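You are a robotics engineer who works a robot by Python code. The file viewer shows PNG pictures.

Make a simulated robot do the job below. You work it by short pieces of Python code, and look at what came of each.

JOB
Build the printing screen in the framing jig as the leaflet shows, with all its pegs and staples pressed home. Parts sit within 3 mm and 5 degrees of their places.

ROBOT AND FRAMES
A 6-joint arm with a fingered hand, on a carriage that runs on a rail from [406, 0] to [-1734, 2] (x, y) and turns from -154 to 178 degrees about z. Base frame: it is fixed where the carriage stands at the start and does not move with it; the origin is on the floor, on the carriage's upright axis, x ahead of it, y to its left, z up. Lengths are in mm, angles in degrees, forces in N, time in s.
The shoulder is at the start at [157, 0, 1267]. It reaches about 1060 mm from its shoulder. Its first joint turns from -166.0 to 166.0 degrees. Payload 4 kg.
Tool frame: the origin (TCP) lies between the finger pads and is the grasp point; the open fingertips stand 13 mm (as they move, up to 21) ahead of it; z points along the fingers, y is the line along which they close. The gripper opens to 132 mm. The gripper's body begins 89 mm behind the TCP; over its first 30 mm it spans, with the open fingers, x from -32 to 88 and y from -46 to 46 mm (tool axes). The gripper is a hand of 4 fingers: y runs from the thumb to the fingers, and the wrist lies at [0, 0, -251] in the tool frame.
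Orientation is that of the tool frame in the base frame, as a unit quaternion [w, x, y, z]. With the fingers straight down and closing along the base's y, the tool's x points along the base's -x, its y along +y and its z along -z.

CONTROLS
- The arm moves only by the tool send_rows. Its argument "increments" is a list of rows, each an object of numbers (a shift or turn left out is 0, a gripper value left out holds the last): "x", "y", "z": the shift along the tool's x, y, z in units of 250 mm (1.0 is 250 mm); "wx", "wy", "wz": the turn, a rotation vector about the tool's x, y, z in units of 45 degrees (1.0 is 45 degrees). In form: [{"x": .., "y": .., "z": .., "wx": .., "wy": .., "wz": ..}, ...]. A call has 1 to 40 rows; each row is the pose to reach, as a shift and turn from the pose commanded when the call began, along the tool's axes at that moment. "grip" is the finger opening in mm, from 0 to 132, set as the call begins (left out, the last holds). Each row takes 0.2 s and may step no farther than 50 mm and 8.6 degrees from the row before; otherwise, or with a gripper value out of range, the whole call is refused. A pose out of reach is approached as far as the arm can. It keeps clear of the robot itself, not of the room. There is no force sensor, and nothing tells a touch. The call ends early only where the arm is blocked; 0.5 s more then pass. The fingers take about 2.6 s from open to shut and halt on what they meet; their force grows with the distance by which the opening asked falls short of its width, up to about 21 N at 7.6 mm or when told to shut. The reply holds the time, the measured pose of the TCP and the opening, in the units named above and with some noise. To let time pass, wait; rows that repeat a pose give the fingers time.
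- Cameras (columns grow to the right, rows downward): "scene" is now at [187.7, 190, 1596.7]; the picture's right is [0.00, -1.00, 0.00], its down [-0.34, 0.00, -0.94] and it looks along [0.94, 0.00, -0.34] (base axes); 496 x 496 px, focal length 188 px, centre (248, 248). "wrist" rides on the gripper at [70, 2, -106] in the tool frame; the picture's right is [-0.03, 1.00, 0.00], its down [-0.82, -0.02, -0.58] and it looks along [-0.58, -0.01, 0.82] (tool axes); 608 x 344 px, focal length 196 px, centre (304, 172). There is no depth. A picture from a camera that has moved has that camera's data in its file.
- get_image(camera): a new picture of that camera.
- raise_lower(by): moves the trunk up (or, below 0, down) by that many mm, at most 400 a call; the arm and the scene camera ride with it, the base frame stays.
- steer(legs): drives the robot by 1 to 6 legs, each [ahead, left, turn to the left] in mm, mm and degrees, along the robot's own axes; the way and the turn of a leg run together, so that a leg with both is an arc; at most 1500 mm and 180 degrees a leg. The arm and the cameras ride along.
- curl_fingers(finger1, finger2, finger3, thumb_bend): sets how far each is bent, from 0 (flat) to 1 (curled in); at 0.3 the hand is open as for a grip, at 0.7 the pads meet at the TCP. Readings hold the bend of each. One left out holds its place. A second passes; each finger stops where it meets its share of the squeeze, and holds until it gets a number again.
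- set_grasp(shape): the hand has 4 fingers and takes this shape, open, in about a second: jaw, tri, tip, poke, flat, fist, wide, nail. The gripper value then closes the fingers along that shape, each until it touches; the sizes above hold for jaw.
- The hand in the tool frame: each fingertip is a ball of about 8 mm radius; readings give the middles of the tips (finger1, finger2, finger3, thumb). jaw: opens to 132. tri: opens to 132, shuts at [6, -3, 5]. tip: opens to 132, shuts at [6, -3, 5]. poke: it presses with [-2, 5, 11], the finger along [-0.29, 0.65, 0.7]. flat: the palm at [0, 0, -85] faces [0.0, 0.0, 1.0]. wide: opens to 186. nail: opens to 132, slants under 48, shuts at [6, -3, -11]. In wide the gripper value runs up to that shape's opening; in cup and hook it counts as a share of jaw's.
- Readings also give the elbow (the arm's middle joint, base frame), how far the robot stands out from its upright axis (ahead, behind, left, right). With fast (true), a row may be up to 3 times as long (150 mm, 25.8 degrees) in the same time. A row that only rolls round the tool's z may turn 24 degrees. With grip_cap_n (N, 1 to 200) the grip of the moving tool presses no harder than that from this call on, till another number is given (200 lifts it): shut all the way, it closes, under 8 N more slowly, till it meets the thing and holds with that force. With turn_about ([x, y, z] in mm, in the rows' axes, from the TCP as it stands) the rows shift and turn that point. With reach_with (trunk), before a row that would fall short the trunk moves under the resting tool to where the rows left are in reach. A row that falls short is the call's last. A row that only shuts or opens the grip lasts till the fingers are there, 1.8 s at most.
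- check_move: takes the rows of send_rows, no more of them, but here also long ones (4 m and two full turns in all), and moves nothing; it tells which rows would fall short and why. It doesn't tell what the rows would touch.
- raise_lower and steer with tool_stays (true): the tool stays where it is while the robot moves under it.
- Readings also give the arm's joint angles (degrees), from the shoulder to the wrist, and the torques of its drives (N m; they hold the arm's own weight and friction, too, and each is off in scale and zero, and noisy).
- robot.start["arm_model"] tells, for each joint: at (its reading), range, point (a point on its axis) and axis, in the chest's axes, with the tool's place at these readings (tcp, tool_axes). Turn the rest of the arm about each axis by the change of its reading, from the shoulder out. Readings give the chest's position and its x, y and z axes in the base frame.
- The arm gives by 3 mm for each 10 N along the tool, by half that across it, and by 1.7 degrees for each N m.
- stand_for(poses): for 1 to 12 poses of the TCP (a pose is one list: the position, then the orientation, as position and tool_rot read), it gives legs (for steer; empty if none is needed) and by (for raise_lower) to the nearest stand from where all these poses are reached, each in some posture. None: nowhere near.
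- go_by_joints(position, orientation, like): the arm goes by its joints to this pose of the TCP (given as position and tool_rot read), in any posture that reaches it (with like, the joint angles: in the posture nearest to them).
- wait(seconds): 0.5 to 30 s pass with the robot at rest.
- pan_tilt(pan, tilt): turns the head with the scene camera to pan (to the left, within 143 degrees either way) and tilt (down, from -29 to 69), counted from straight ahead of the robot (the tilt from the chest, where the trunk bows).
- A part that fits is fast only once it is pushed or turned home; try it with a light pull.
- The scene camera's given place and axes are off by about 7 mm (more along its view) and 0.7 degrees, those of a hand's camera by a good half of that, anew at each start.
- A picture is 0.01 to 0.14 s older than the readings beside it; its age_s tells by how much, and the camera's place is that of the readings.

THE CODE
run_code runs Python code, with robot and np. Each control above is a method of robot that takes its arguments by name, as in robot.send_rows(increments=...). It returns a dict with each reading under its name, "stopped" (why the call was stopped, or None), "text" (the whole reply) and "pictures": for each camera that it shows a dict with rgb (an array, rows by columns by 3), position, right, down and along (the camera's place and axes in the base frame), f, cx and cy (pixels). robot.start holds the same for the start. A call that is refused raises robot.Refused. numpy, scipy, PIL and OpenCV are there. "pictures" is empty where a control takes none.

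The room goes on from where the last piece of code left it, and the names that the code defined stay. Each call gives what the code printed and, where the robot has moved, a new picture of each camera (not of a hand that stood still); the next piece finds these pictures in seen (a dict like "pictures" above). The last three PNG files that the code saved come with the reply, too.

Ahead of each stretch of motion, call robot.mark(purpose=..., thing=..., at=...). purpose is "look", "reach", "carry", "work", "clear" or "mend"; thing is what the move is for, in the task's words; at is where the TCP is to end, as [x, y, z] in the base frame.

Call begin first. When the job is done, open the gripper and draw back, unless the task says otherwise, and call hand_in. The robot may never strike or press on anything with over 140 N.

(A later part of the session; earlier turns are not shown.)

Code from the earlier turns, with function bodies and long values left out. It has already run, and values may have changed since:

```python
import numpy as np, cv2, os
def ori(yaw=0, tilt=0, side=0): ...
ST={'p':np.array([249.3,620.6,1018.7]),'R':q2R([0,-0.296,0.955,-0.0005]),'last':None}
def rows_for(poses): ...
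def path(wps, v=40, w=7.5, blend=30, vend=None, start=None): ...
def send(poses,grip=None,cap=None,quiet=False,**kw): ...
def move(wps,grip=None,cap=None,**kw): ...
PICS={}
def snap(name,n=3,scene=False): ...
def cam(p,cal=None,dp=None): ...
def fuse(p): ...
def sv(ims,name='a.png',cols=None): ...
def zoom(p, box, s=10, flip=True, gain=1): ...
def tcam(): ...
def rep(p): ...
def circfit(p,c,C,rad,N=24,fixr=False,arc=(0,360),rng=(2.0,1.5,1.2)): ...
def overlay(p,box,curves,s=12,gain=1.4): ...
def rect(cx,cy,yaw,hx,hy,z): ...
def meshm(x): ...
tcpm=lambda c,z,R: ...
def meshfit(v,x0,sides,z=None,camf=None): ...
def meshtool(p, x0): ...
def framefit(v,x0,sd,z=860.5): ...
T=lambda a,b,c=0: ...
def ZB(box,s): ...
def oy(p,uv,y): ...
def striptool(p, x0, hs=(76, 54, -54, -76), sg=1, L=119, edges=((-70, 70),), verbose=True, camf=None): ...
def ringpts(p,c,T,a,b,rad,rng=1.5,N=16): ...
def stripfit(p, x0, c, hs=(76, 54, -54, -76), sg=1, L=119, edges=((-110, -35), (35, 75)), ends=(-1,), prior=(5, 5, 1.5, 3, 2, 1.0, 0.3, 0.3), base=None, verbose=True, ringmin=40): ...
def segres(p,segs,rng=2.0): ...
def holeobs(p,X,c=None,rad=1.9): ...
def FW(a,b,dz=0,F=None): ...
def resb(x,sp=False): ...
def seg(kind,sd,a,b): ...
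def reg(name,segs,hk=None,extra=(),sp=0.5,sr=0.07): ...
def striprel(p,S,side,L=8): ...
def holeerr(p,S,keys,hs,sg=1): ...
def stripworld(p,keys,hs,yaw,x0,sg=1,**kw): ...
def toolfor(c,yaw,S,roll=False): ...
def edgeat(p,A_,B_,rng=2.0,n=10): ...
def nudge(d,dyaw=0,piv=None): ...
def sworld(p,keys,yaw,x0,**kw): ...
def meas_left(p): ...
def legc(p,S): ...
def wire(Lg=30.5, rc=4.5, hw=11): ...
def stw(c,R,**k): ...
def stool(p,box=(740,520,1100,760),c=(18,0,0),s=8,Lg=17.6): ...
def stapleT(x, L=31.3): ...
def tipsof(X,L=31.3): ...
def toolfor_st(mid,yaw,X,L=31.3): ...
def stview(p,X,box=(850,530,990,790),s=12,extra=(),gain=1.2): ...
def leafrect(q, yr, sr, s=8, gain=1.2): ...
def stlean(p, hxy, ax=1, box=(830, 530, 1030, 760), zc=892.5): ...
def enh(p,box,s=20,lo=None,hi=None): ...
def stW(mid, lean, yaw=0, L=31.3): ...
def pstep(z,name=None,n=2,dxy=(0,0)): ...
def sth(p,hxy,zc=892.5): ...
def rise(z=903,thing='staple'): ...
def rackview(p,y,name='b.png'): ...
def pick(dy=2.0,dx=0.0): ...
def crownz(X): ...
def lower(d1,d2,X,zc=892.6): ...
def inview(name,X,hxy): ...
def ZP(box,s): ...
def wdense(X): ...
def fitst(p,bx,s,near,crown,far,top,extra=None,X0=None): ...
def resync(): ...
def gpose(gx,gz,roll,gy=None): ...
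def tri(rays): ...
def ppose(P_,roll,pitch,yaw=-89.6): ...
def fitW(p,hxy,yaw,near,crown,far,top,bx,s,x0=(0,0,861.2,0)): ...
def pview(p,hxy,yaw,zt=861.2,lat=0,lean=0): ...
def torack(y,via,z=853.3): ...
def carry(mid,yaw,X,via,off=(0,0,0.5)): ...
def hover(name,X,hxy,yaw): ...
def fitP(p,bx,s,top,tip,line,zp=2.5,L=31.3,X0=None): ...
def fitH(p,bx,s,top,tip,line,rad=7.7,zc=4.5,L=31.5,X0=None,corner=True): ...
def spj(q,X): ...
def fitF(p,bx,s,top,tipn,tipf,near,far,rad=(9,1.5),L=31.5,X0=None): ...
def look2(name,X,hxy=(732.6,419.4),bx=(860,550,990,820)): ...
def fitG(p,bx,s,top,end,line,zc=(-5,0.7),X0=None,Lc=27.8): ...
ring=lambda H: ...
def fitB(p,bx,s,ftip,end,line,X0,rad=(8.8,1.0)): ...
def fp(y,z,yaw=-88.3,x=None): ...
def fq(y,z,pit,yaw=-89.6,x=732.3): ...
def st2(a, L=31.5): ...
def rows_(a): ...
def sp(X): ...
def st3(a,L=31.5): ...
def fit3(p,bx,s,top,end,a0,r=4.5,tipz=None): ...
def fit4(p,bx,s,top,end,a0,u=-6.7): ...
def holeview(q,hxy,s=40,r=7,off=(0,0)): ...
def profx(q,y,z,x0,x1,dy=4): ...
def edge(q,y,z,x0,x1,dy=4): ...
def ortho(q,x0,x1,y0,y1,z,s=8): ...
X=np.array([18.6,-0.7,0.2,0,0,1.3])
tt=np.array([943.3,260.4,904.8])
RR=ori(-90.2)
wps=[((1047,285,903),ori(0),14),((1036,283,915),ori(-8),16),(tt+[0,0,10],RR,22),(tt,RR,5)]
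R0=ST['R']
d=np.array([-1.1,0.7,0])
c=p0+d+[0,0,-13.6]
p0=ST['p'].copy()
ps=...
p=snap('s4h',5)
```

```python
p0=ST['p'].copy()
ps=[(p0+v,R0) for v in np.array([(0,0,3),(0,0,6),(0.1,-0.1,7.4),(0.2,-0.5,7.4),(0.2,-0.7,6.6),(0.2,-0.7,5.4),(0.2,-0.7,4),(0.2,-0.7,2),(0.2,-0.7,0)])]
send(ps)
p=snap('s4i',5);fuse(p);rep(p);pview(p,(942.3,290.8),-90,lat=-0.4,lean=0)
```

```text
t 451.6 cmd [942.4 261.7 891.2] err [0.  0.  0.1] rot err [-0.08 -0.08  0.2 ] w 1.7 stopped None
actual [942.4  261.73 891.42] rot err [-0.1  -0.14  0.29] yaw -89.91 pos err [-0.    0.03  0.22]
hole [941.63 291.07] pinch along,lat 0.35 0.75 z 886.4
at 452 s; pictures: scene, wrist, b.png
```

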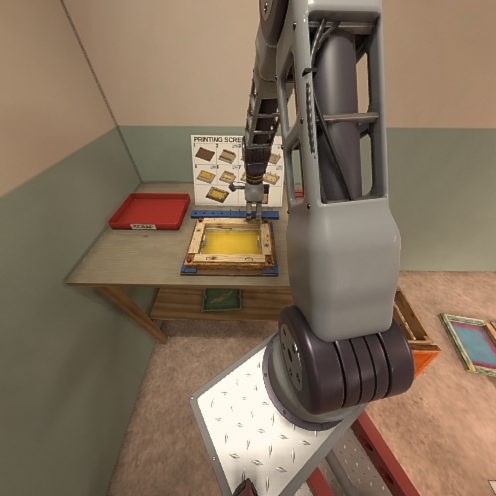

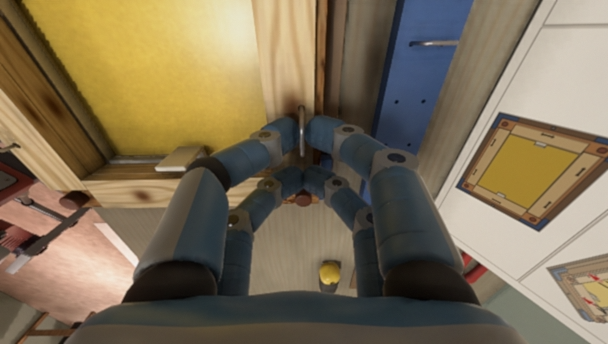

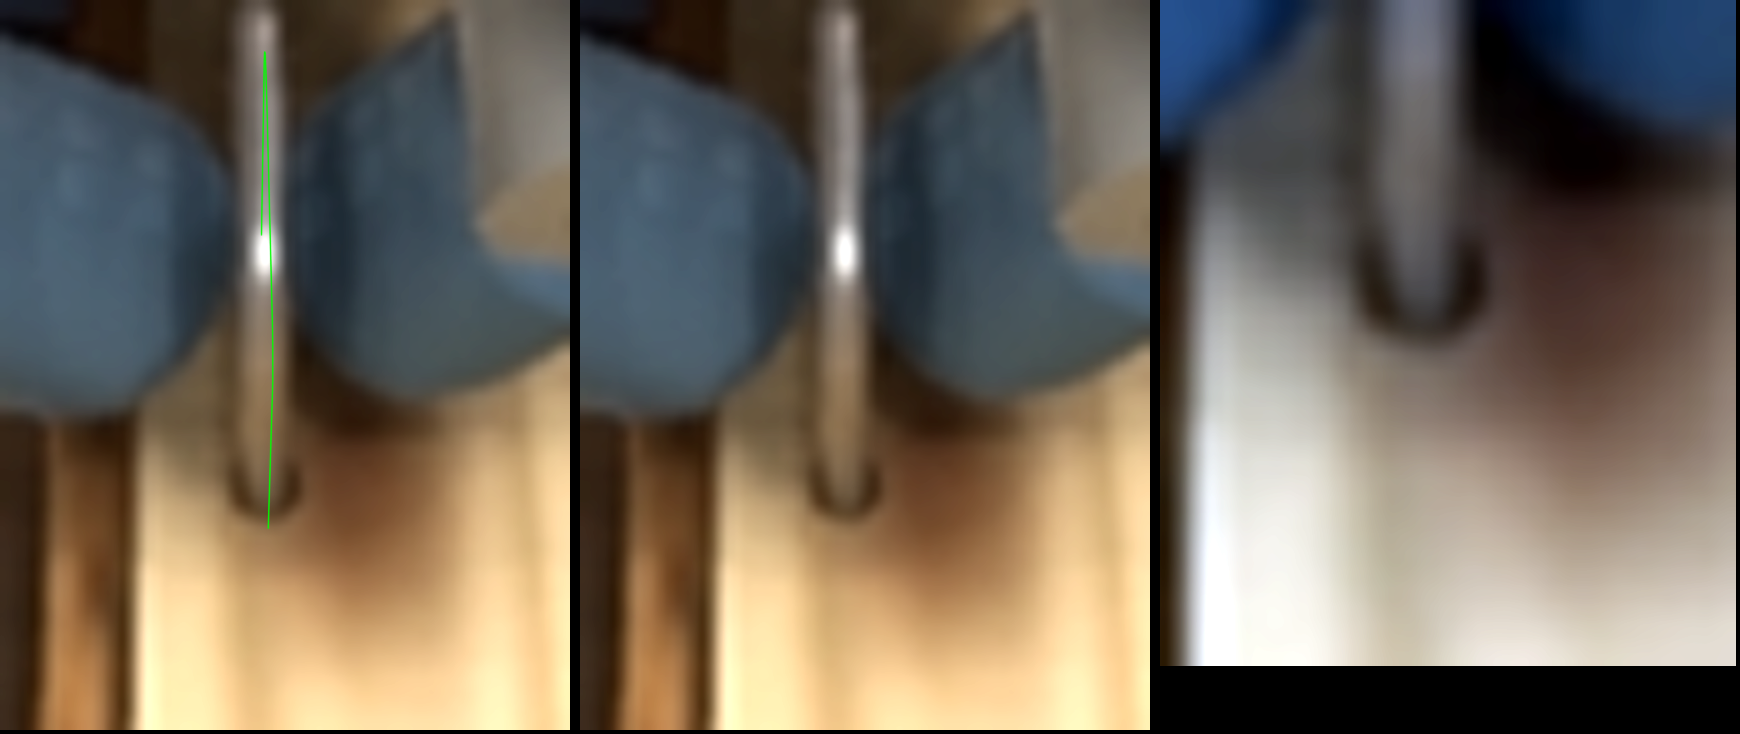

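```python
bx=(880,520,965,760)
sv([overlay(PICS[k],bx,[(tcam(),stapleT(X)+[0,4,0],(0,255,0))],s=12,gain=1.4) for k in ['s4f','s4g','s4h','s4i']],'b.png',4)
```

```text
at 452 s; pictures: b.png
```

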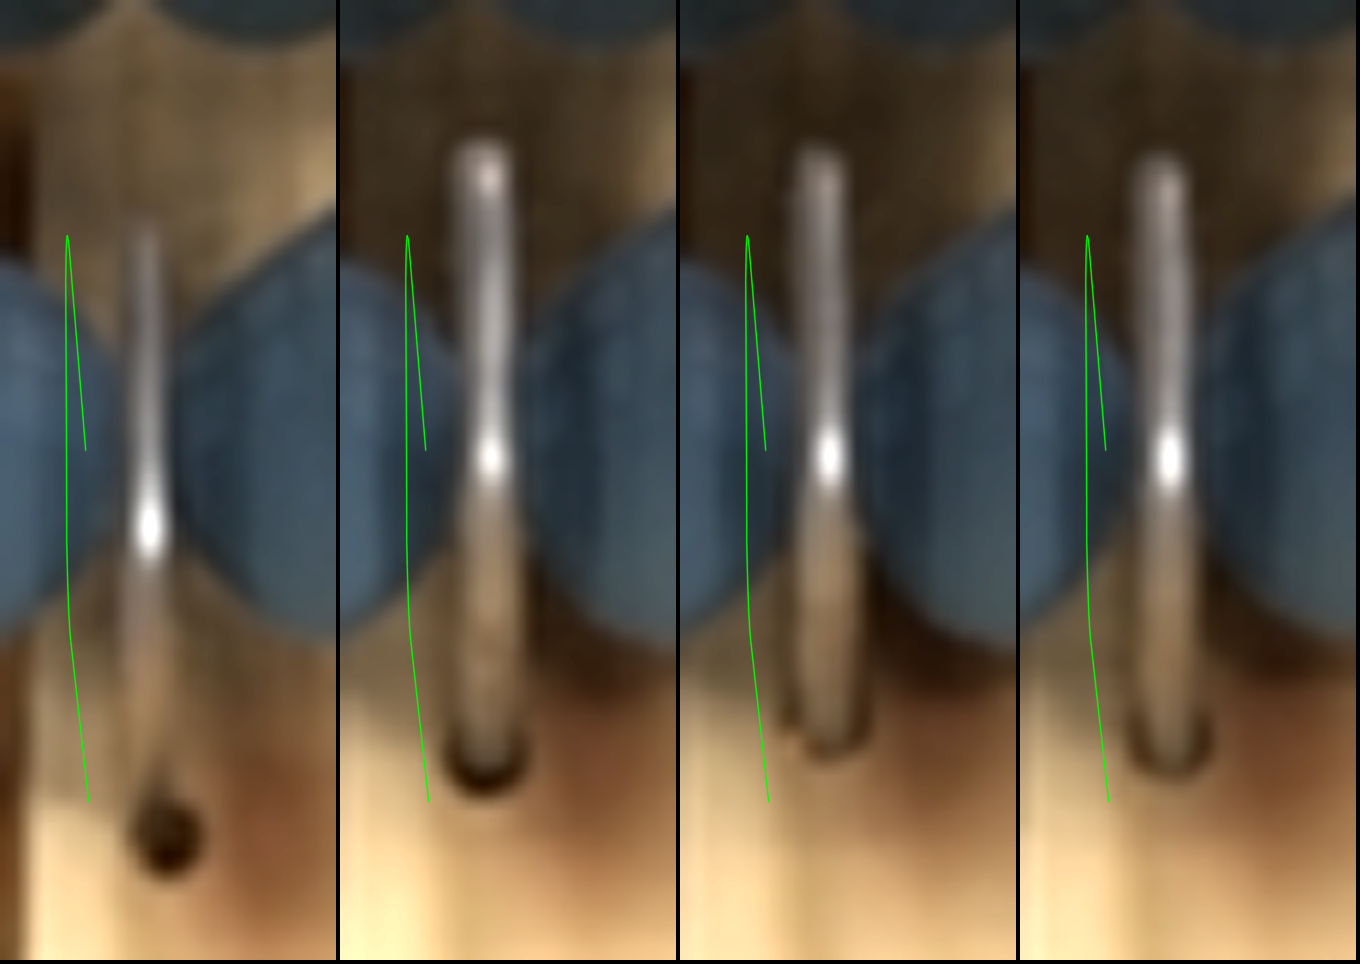

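```python
p0=ST['p'].copy();t=p0+[0.3,0,20.3]
robot.mark(purpose='reach',thing='staple 4',at=[float(v) for v in t])
send([(p0+v,R0) for v in np.array([(0,0,0.5),(0.1,0,2),(0.2,0,6),(0.3,0,11),(0.3,0,16),(0.3,0,19.3),(0.3,0,20.3)])],grip=6.5,cap=200)
p=snap('s4j',5);fuse(p);rep(p);pview(p,(942.3,290.8),-90,lat=-0.4,lean=0)
```

```text
t 453.6 cmd [942.7 261.7 911.5] err [-1.2  0.8 -0.4] rot err [-0.08 -0.08  0.2 ] w 6.4 stopped None
actual [942.39 262.7  911.81] rot err [-0.09 -0.19  0.26] yaw -89.94 pos err [-0.31  1.    0.31]
hole [941.46 291.83] pinch along,lat 0.14 0.93 z 906.8
at 454 s; pictures: scene, wrist, b.png
```

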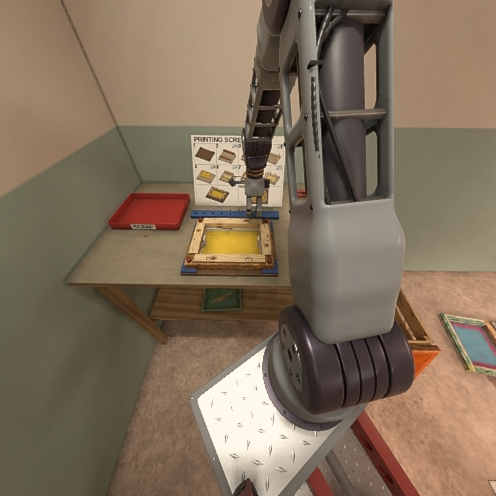

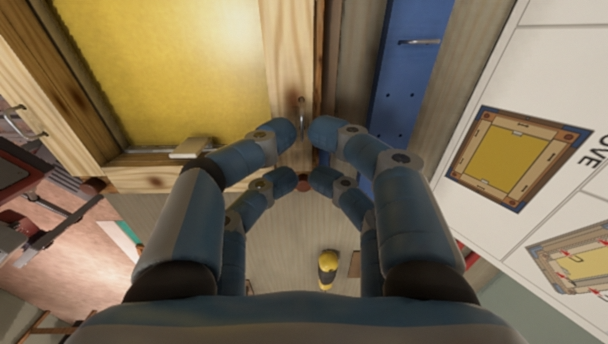

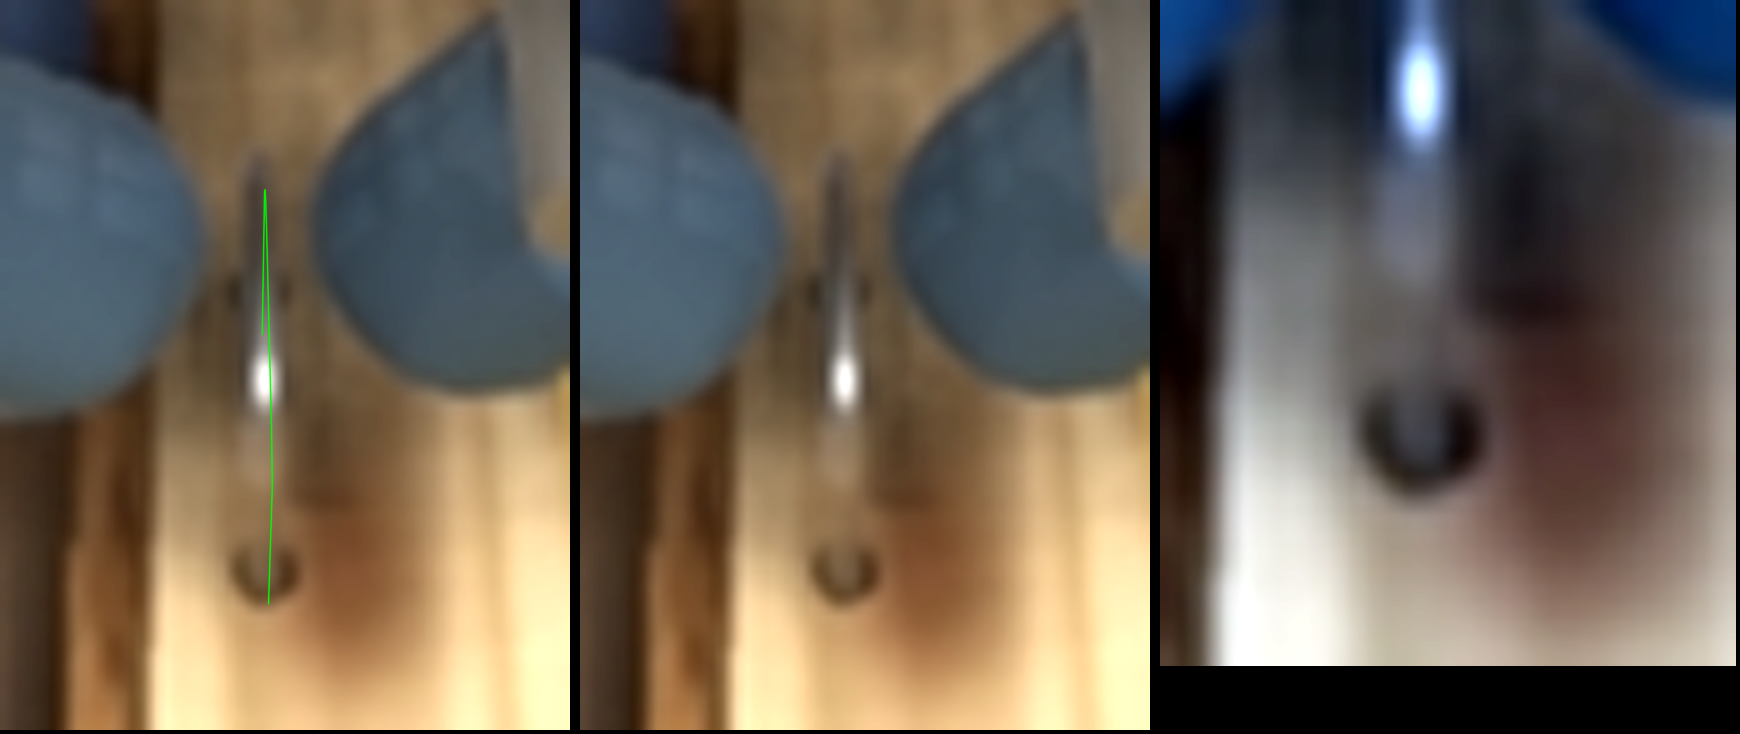

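```python
robot.mark(purpose='work',thing='staple 4',at=[942.4,262,892.5])
p0=ST['p'].copy()
send([(p0+[-0.3,0,-0.5],R0)]*2,grip=0,cap=200)
p=pstep(905.5,'s4k',n=3);rep(p)
pview(p,(942,291),-90,lat=-0.2,lean=0)
```

```text
t 454.7 cmd [942.4 261.7 911. ] err [-0.9  0.8  0.1] rot err [-0.08 -0.08  0.2 ] w 0.0 stopped None
cmd [942.4 261.7 905.5] pos [943.2, 262.0, 907.1] over 1.6 tq -27.66 -7.66 tips [17.9, 5.0, 4.9] [18.1, -2.8, 4.3]
actual [943.95 262.47 907.53] rot err [ 0.01 -0.22  0.32] yaw -89.88 pos err [1.55 0.77 2.03]
hole [942.57 291.61] pinch along,lat 0.14 1.36 z 902.5
at 456 s; pictures: scene, wrist, b.png
```

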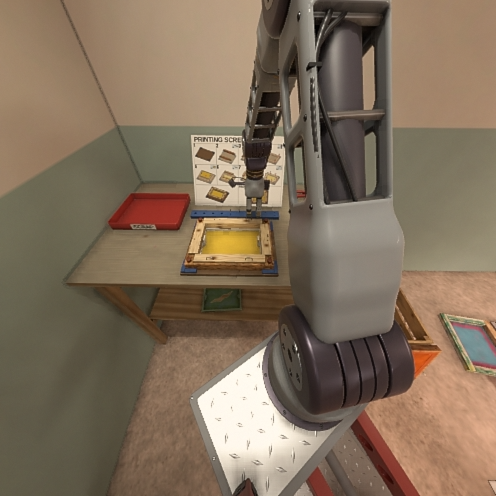

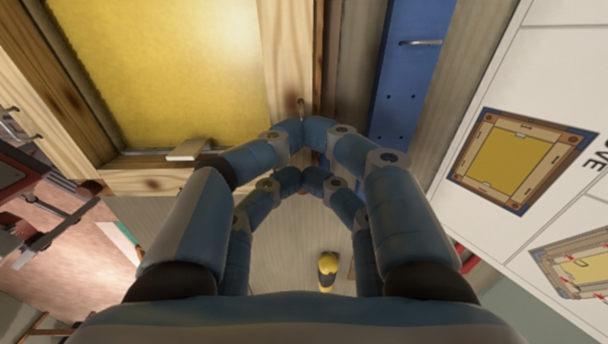

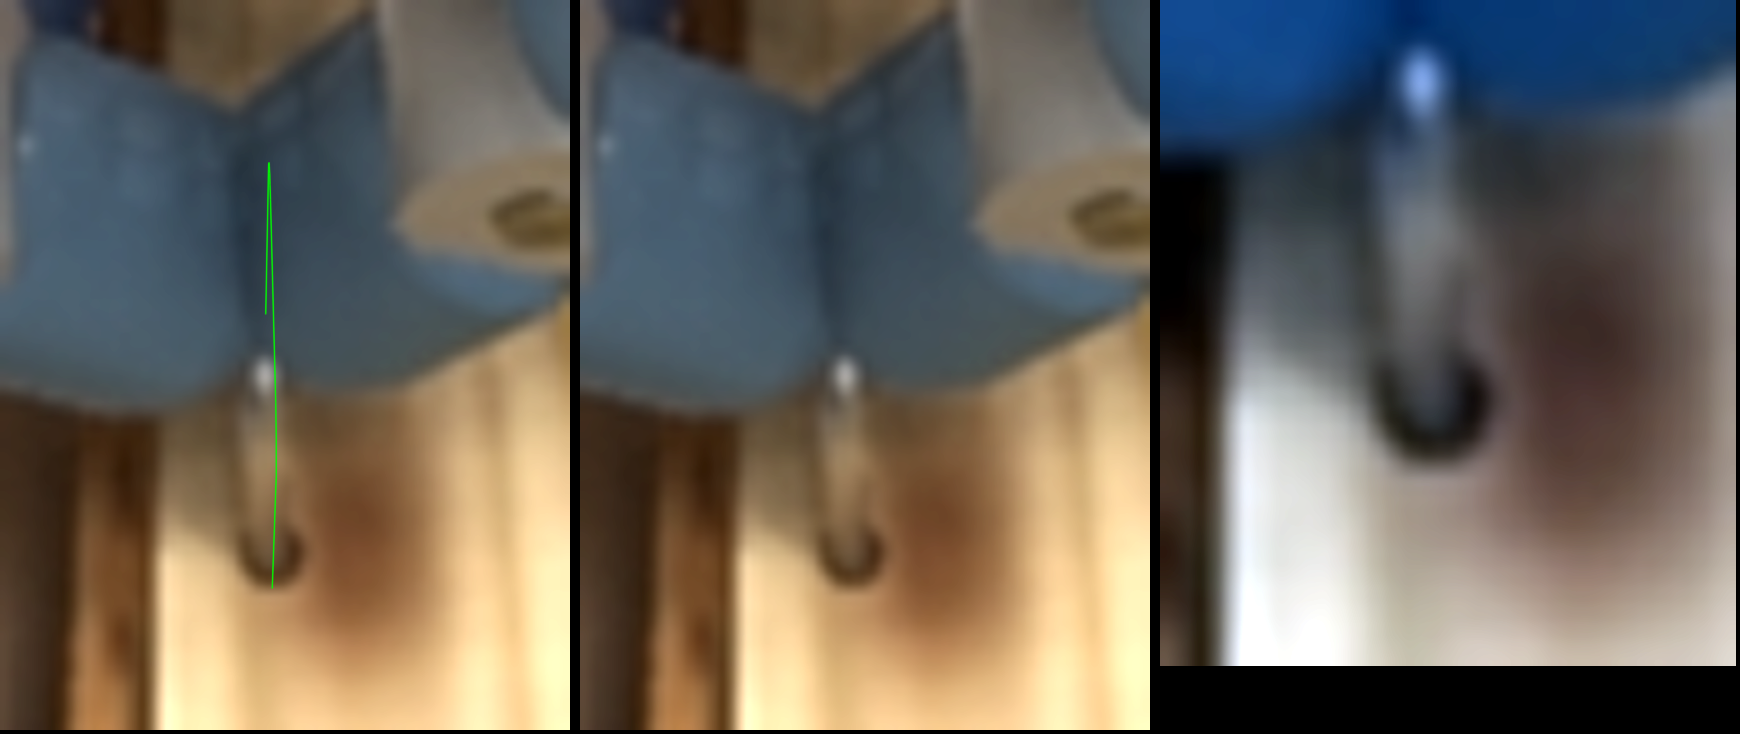

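```python
p=pstep(897,'s4l',n=4,dxy=(-0.7,0));rep(p)
pview(p,(942.3,291.3),-90,zt=857,lat=-0.2,lean=0)
```

```text
cmd [941.7 261.7 897. ] pos [941.3, 263.9, 900.4] over 3.4 tq -25.48 -6.07 tips [18.2, 5.7, 4.9] [18.1, -2.8, 4.3]
actual [942.2  264.01 900.75] rot err [ 0.11 -0.27  0.29] yaw -89.91 pos err [0.5  2.31 3.75]
hole [942.01 292.7 ] pinch along,lat -0.32 0.19 z 895.8
at 457 s; pictures: scene, wrist, b.png
```

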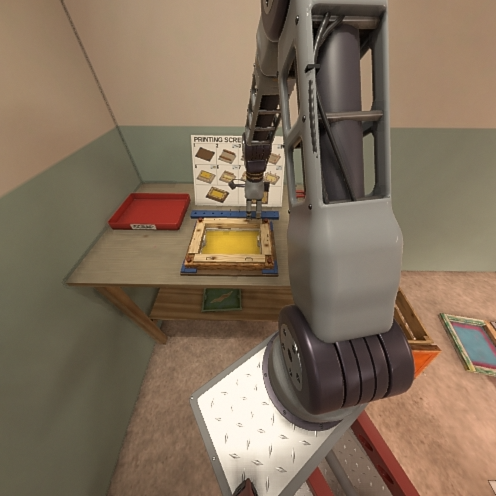

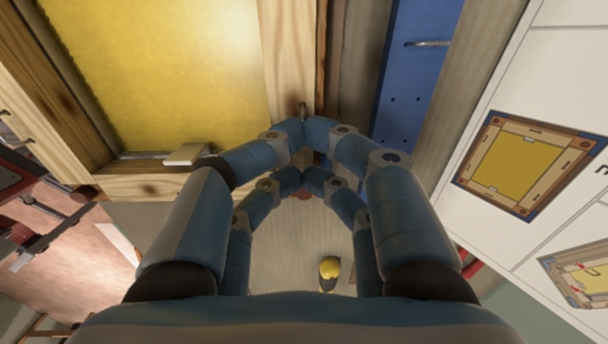

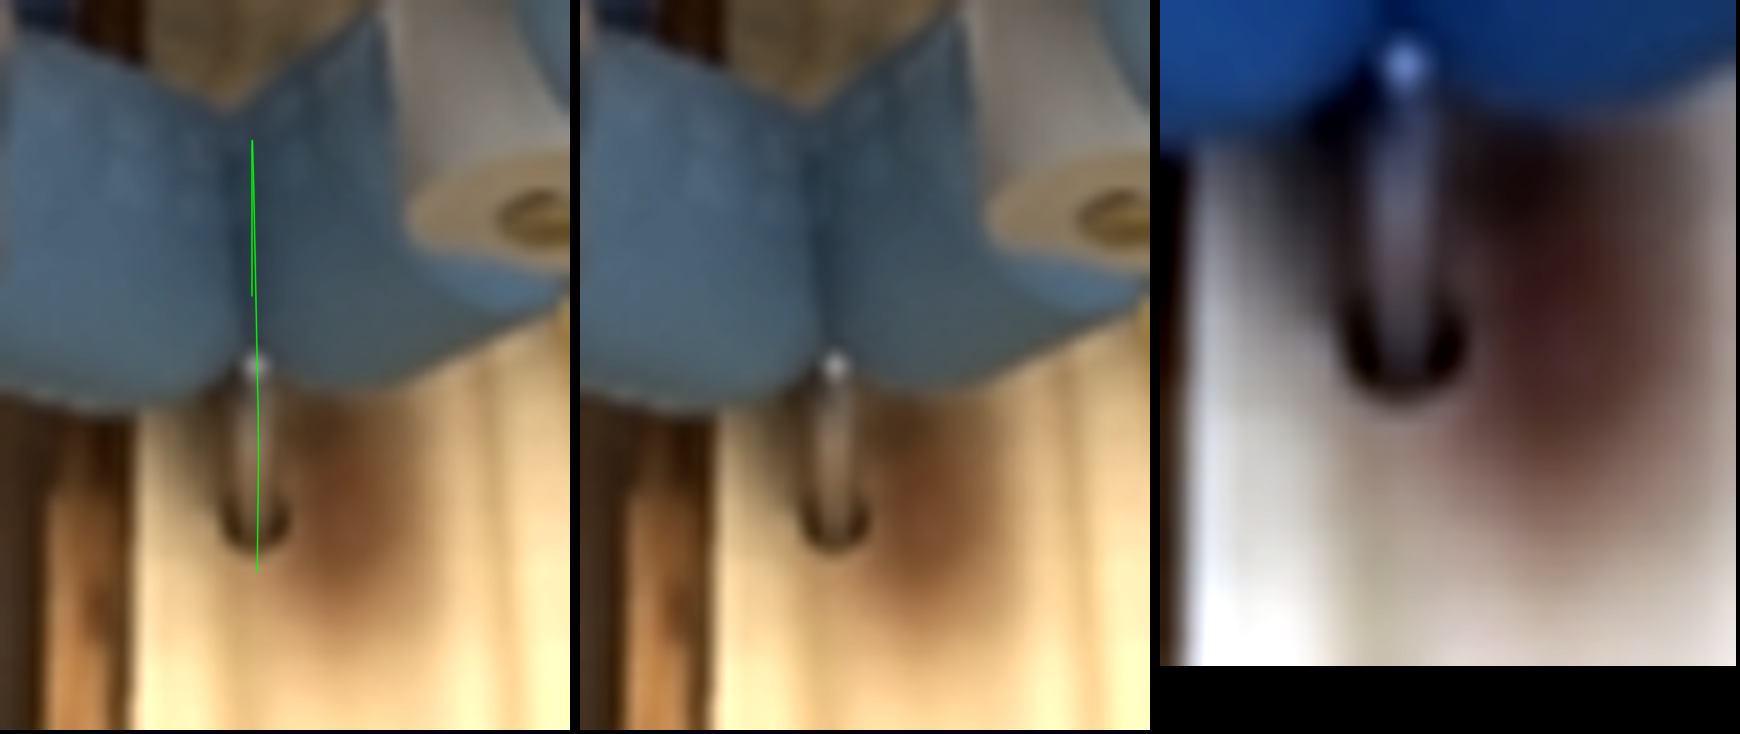

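```python
p0=pstep(884.5,'s4m',n=5,dxy=(0.4,-0.5));rep(p0)
p=pstep(882,'s4n',n=2);rep(p)
bx=(860,620,970,760)
sv([enh(PICS['s3J'],bx,14),enh(p0,bx,14),enh(p,bx,14)],'b.png',3)
print(circfit(p,cam(p),(942.3,291.5,870.3),2.3,fixr=True))
```

```text
cmd [942.1 261.2 884.5] pos [941.7, 262.8, 891.8] over 7.3 tq -17.37 -3.16 tips [18.2, 5.7, 4.9] [18.5, -3.3, 3.2]
actual [942.6  262.91 892.43] rot err [ 0.46 -0.36  0.43] yaw -89.77 pos err [0.5  1.71 7.93]
cmd [942.1 261.2 882. ] pos [940.9, 261.2, 890.9] over 8.9 tq -14.9 -2.12 tips [18.2, 5.7, 4.9] [18.0, -2.1, 3.1]
actual [941.54 261.76 891.72] rot err [ 0.68 -0.39  0.42] yaw -89.78 pos err [-0.56  0.56  9.72]
(array([941.28, 290.89,   2.3 ]), 20, 0.05)
at 459 s; pictures: scene, wrist, b.png
```

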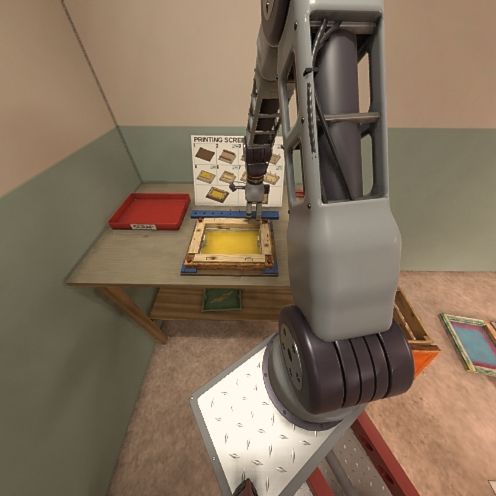

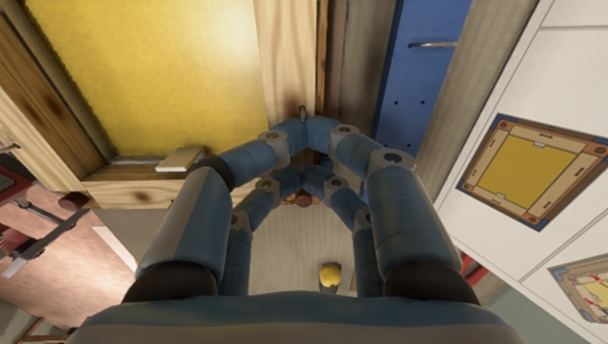

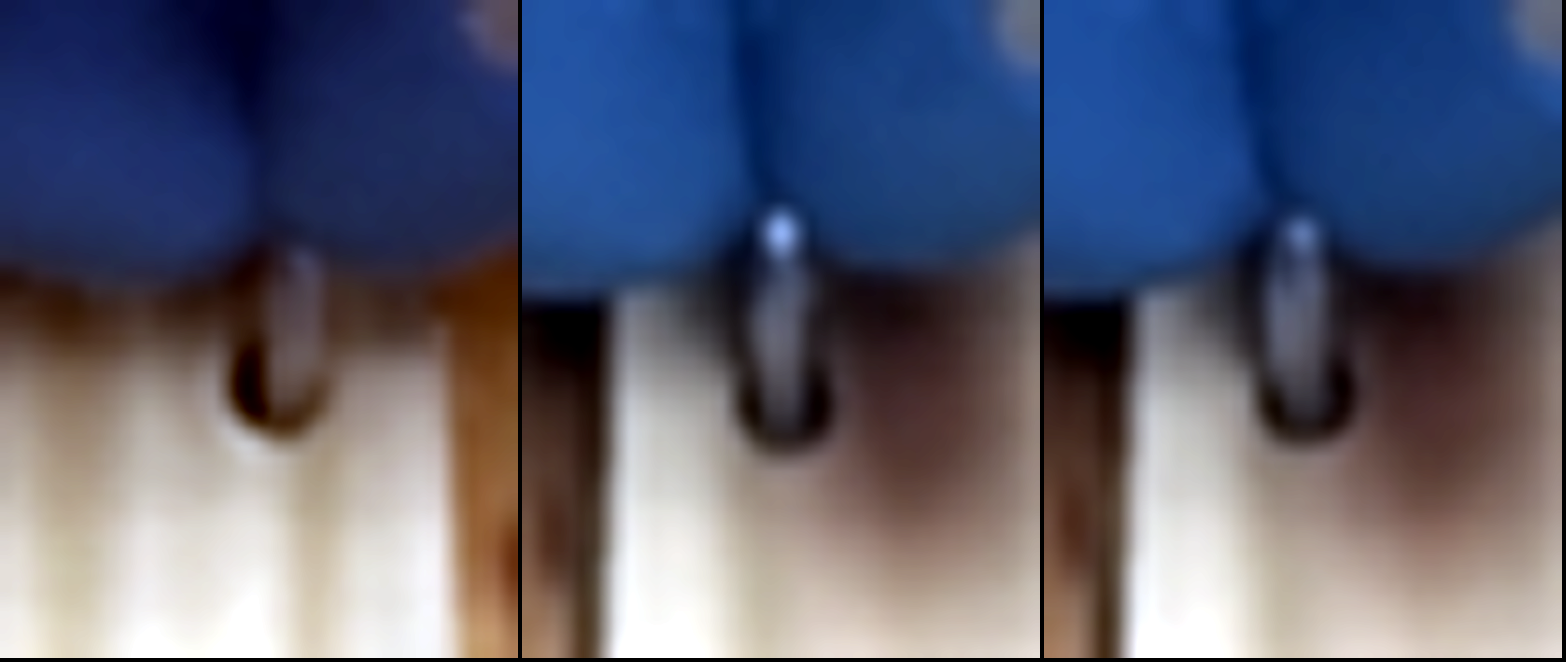

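```python
p0=p;p=pstep(879.5,'s4o',n=2);rep(p)
sv([enh(PICS['s2n'],bx,14),enh(p0,bx,14),enh(p,bx,14)],'b.png',3)
print(circfit(p,cam(p),(942,291.3,870.3),2.3,fixr=True))
```

```text
cmd [942.1 261.2 879.5] pos [940.9, 263.3, 889.9] over 10.4 tq -11.59 -1.08 tips [18.6, 7.2, 4.8] [17.2, -0.3, 1.9]
actual [941.58 263.55 890.78] rot err [ 0.88 -0.43  0.37] yaw -89.83 pos err [-0.52  2.35 11.28]
(array([941.46, 292.52,   2.3 ]), 19, 0.09)
at 460 s; pictures: scene, wrist, b.png
```

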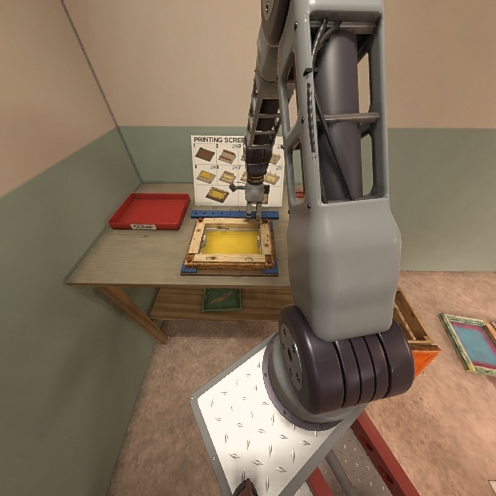

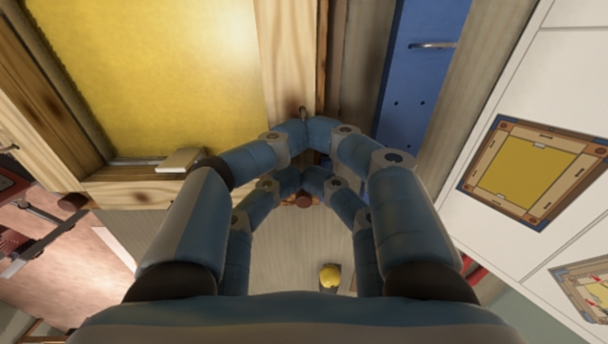

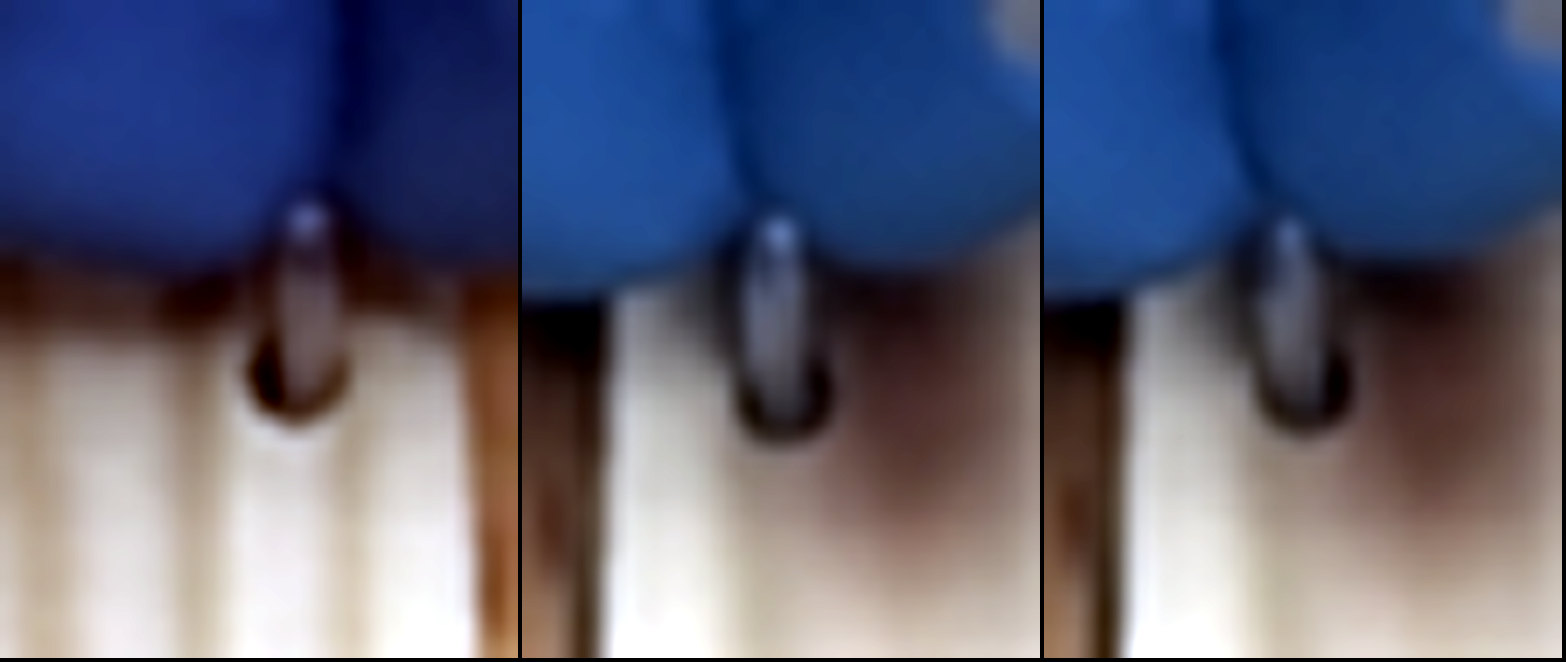

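```python
q=PICS['s4']
for y in (250,280,330,380,410,440):
    print(y,'strip outer',edge(q,y,870.3,947.5,953),'bar outer',edge(q,y,861.2,955,960.5))
R0=ori(0);t=np.array([1049.5,325.3,851.7]);p0=ST['p'].copy()
robot.mark(purpose='clear',thing='staple 4',at=[942,261,905])
move([(np.r_[p0[:2],905],ST['R'],12)])
wps=[((955,268,918),ori(-82),25),((1045,324,895),R0,25),((1049.5,325.3,872),R0,12),(t,R0,8)]
assert robot.check_move(increments=rows_for(path(wps)))['text'].startswith('every')
robot.mark(purpose='reach',thing='staple 5',at=[float(v) for v in t])
move(wps,grip=11,cap=10)
p=snap('s5a',5);fuse(p);rep(p);print(ST['last']['fingertips']);rackview(p,324.3)
```

```text
250 strip outer 950.19 bar outer 957.39
280 strip outer 950.35 bar outer 957.19
330 strip outer 950.52 bar outer 957.12
380 strip outer 950.78 bar outer 957.26
410 strip outer 950.82 bar outer 957.18
440 strip outer 950.94 bar outer 957.07
t 461.0 cmd [942.1 261.2 905. ] err [-0.7 -0.3  1.2] rot err [-0.08 -0.08  0.36] w 0.0 stopped None
t 465.1 cmd [1049.5  325.3  851.7] err [ 0.9  0.7 -0.5] rot err [ 0.11  0.   -0.34] w 11.0 stopped None
actual [1049.9   326.36  851.65] rot err [ 0.17 -0.   -0.3 ] yaw -0.3 pos err [ 0.4   1.06 -0.05]
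[[17.8, 12.7, 6.0], [-18.0, 13.4, 4.4], [-17.6, -13.0, 5.1], [18.1, -12.8, 4.6]]
at 465 s; pictures: scene, wrist, b.png
```

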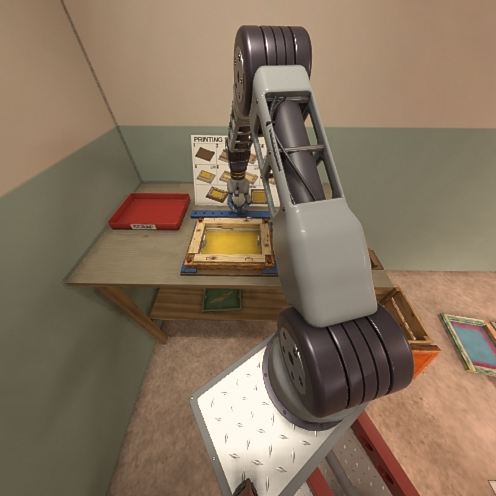

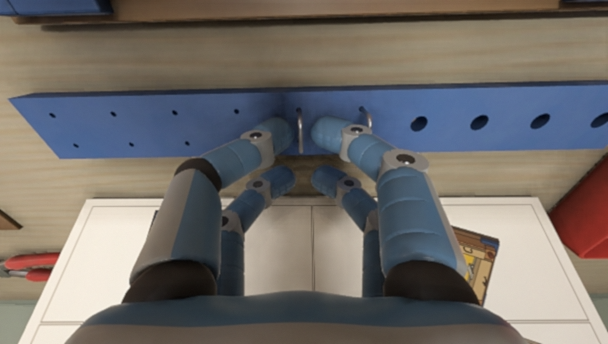

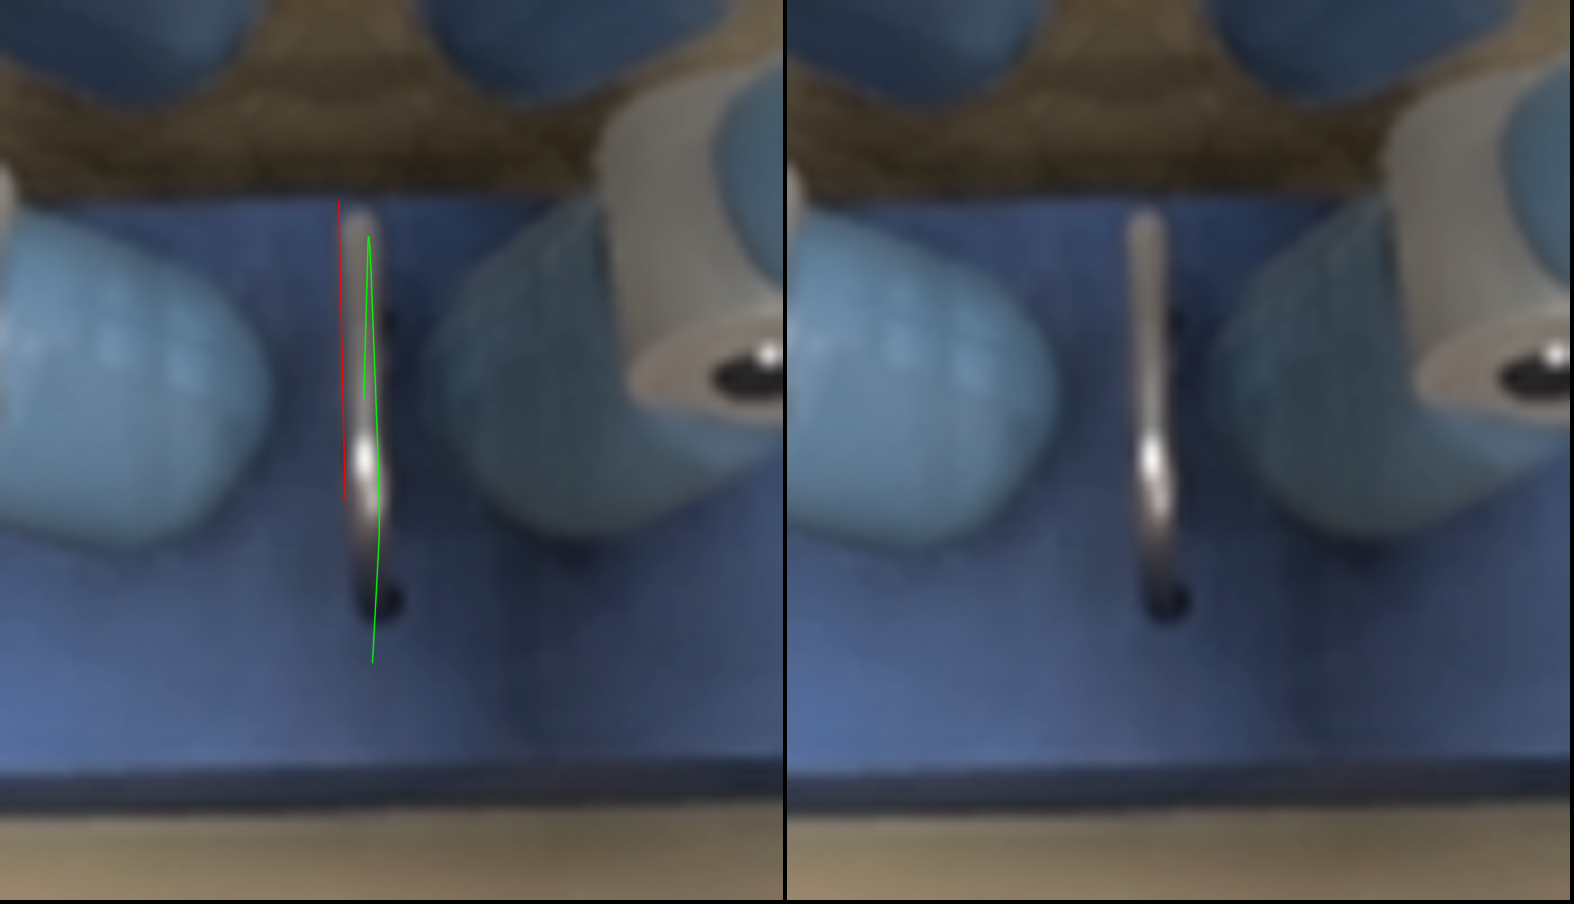

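```python
r=robot.curl_fingers(finger1=0.707,thumb_bend=0.706);ST['last']=r
print(r['clock'],r['bend'],r['fingertips'],r['gripper_width'])
p=snap('s5b',5);fuse(p);rep(p);bx=(860,560,990,760)
sv([zoom(p,bx,12,gain=1.5),zoom(PICS['s4d'],bx,12,gain=1.5)],'b.png',2)
```

```text
466.0 [0.7, 0.67, 0.67, 0.69] [[18.3, 8.3, 4.8], [-18.0, 13.4, 4.4], [-17.6, -13.0, 5.1], [18.5, -7.3, 4.9]] 1.2
actual [1049.87  326.31  852.11] rot err [ 0.17 -0.01 -0.3 ] yaw -0.3 pos err [0.37 1.01 0.41]
at 466 s; pictures: scene, wrist, b.png
```

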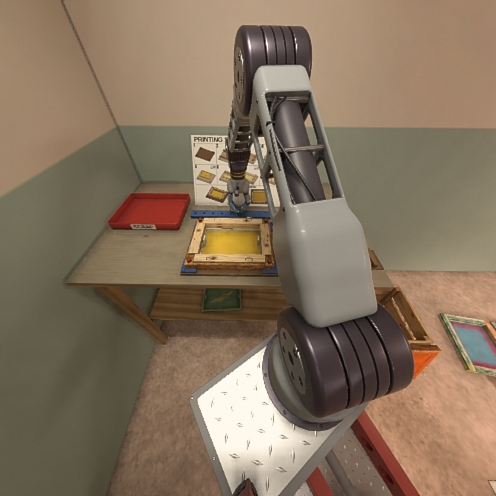

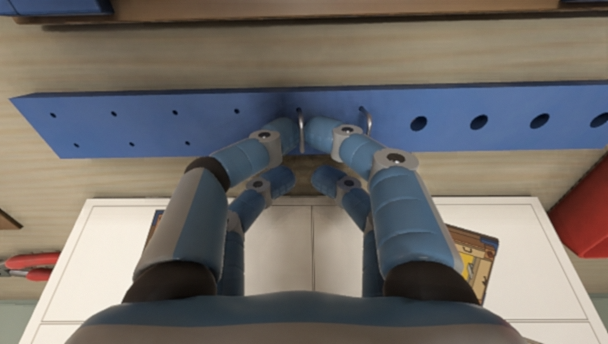

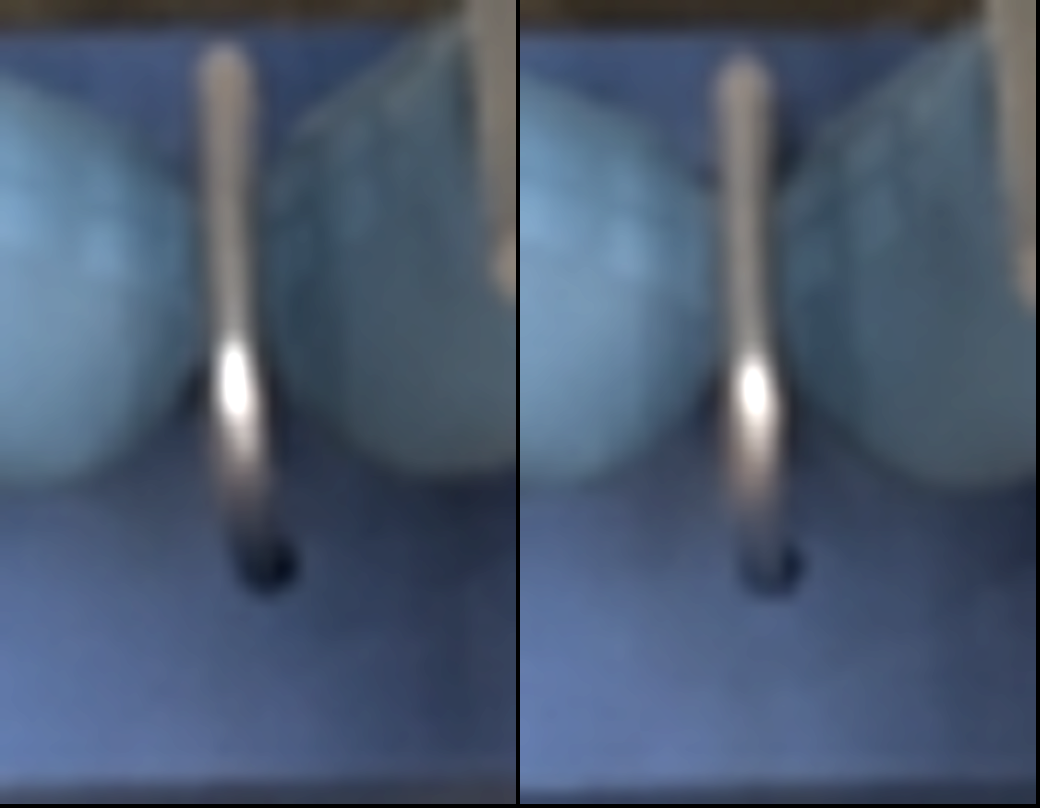

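```python
t=ST['p'].copy();R0=ST['R']
tt=np.array([942.7,391.5,904.8]);RR=ori(-90.25)
robot.mark(purpose='carry',thing='staple 5',at=[942.7,391.5,896])
wps=[(t+[0.1,-1.2,4],R0,3),(t+[0.1,-1.5,19],R0,5),(t+[0,-1.5,30],R0,9),((1047,326,903),R0,14),((1037,332,915),ori(-8),16),(tt+[0,0,10],RR,22),(tt,RR,5)]
assert robot.check_move(increments=rows_for(path(wps,w=6.5)))['text'].startswith('every')
move(wps,w=6.5)
p,H=hover('s5c',X,(942.8,421),-90)
```

```text
t 471.2 cmd [942.7 391.5 904.8] err [0.5 0.4 0.9] rot err [ 0.08 -0.24 -0.15] w 1.4 stopped None
actual [943.61 392.3  905.48] rot err [ 0.09 -0.29 -0.07] yaw -90.32 pos err [0.91 0.8  0.68]
hole (array([943.  , 421.47,   2.24]), 21, 0.17)
tips [942.53 421.96 874.03] [942.4  399.96 873.99]
at 471 s; pictures: scene, wrist, b.png
```

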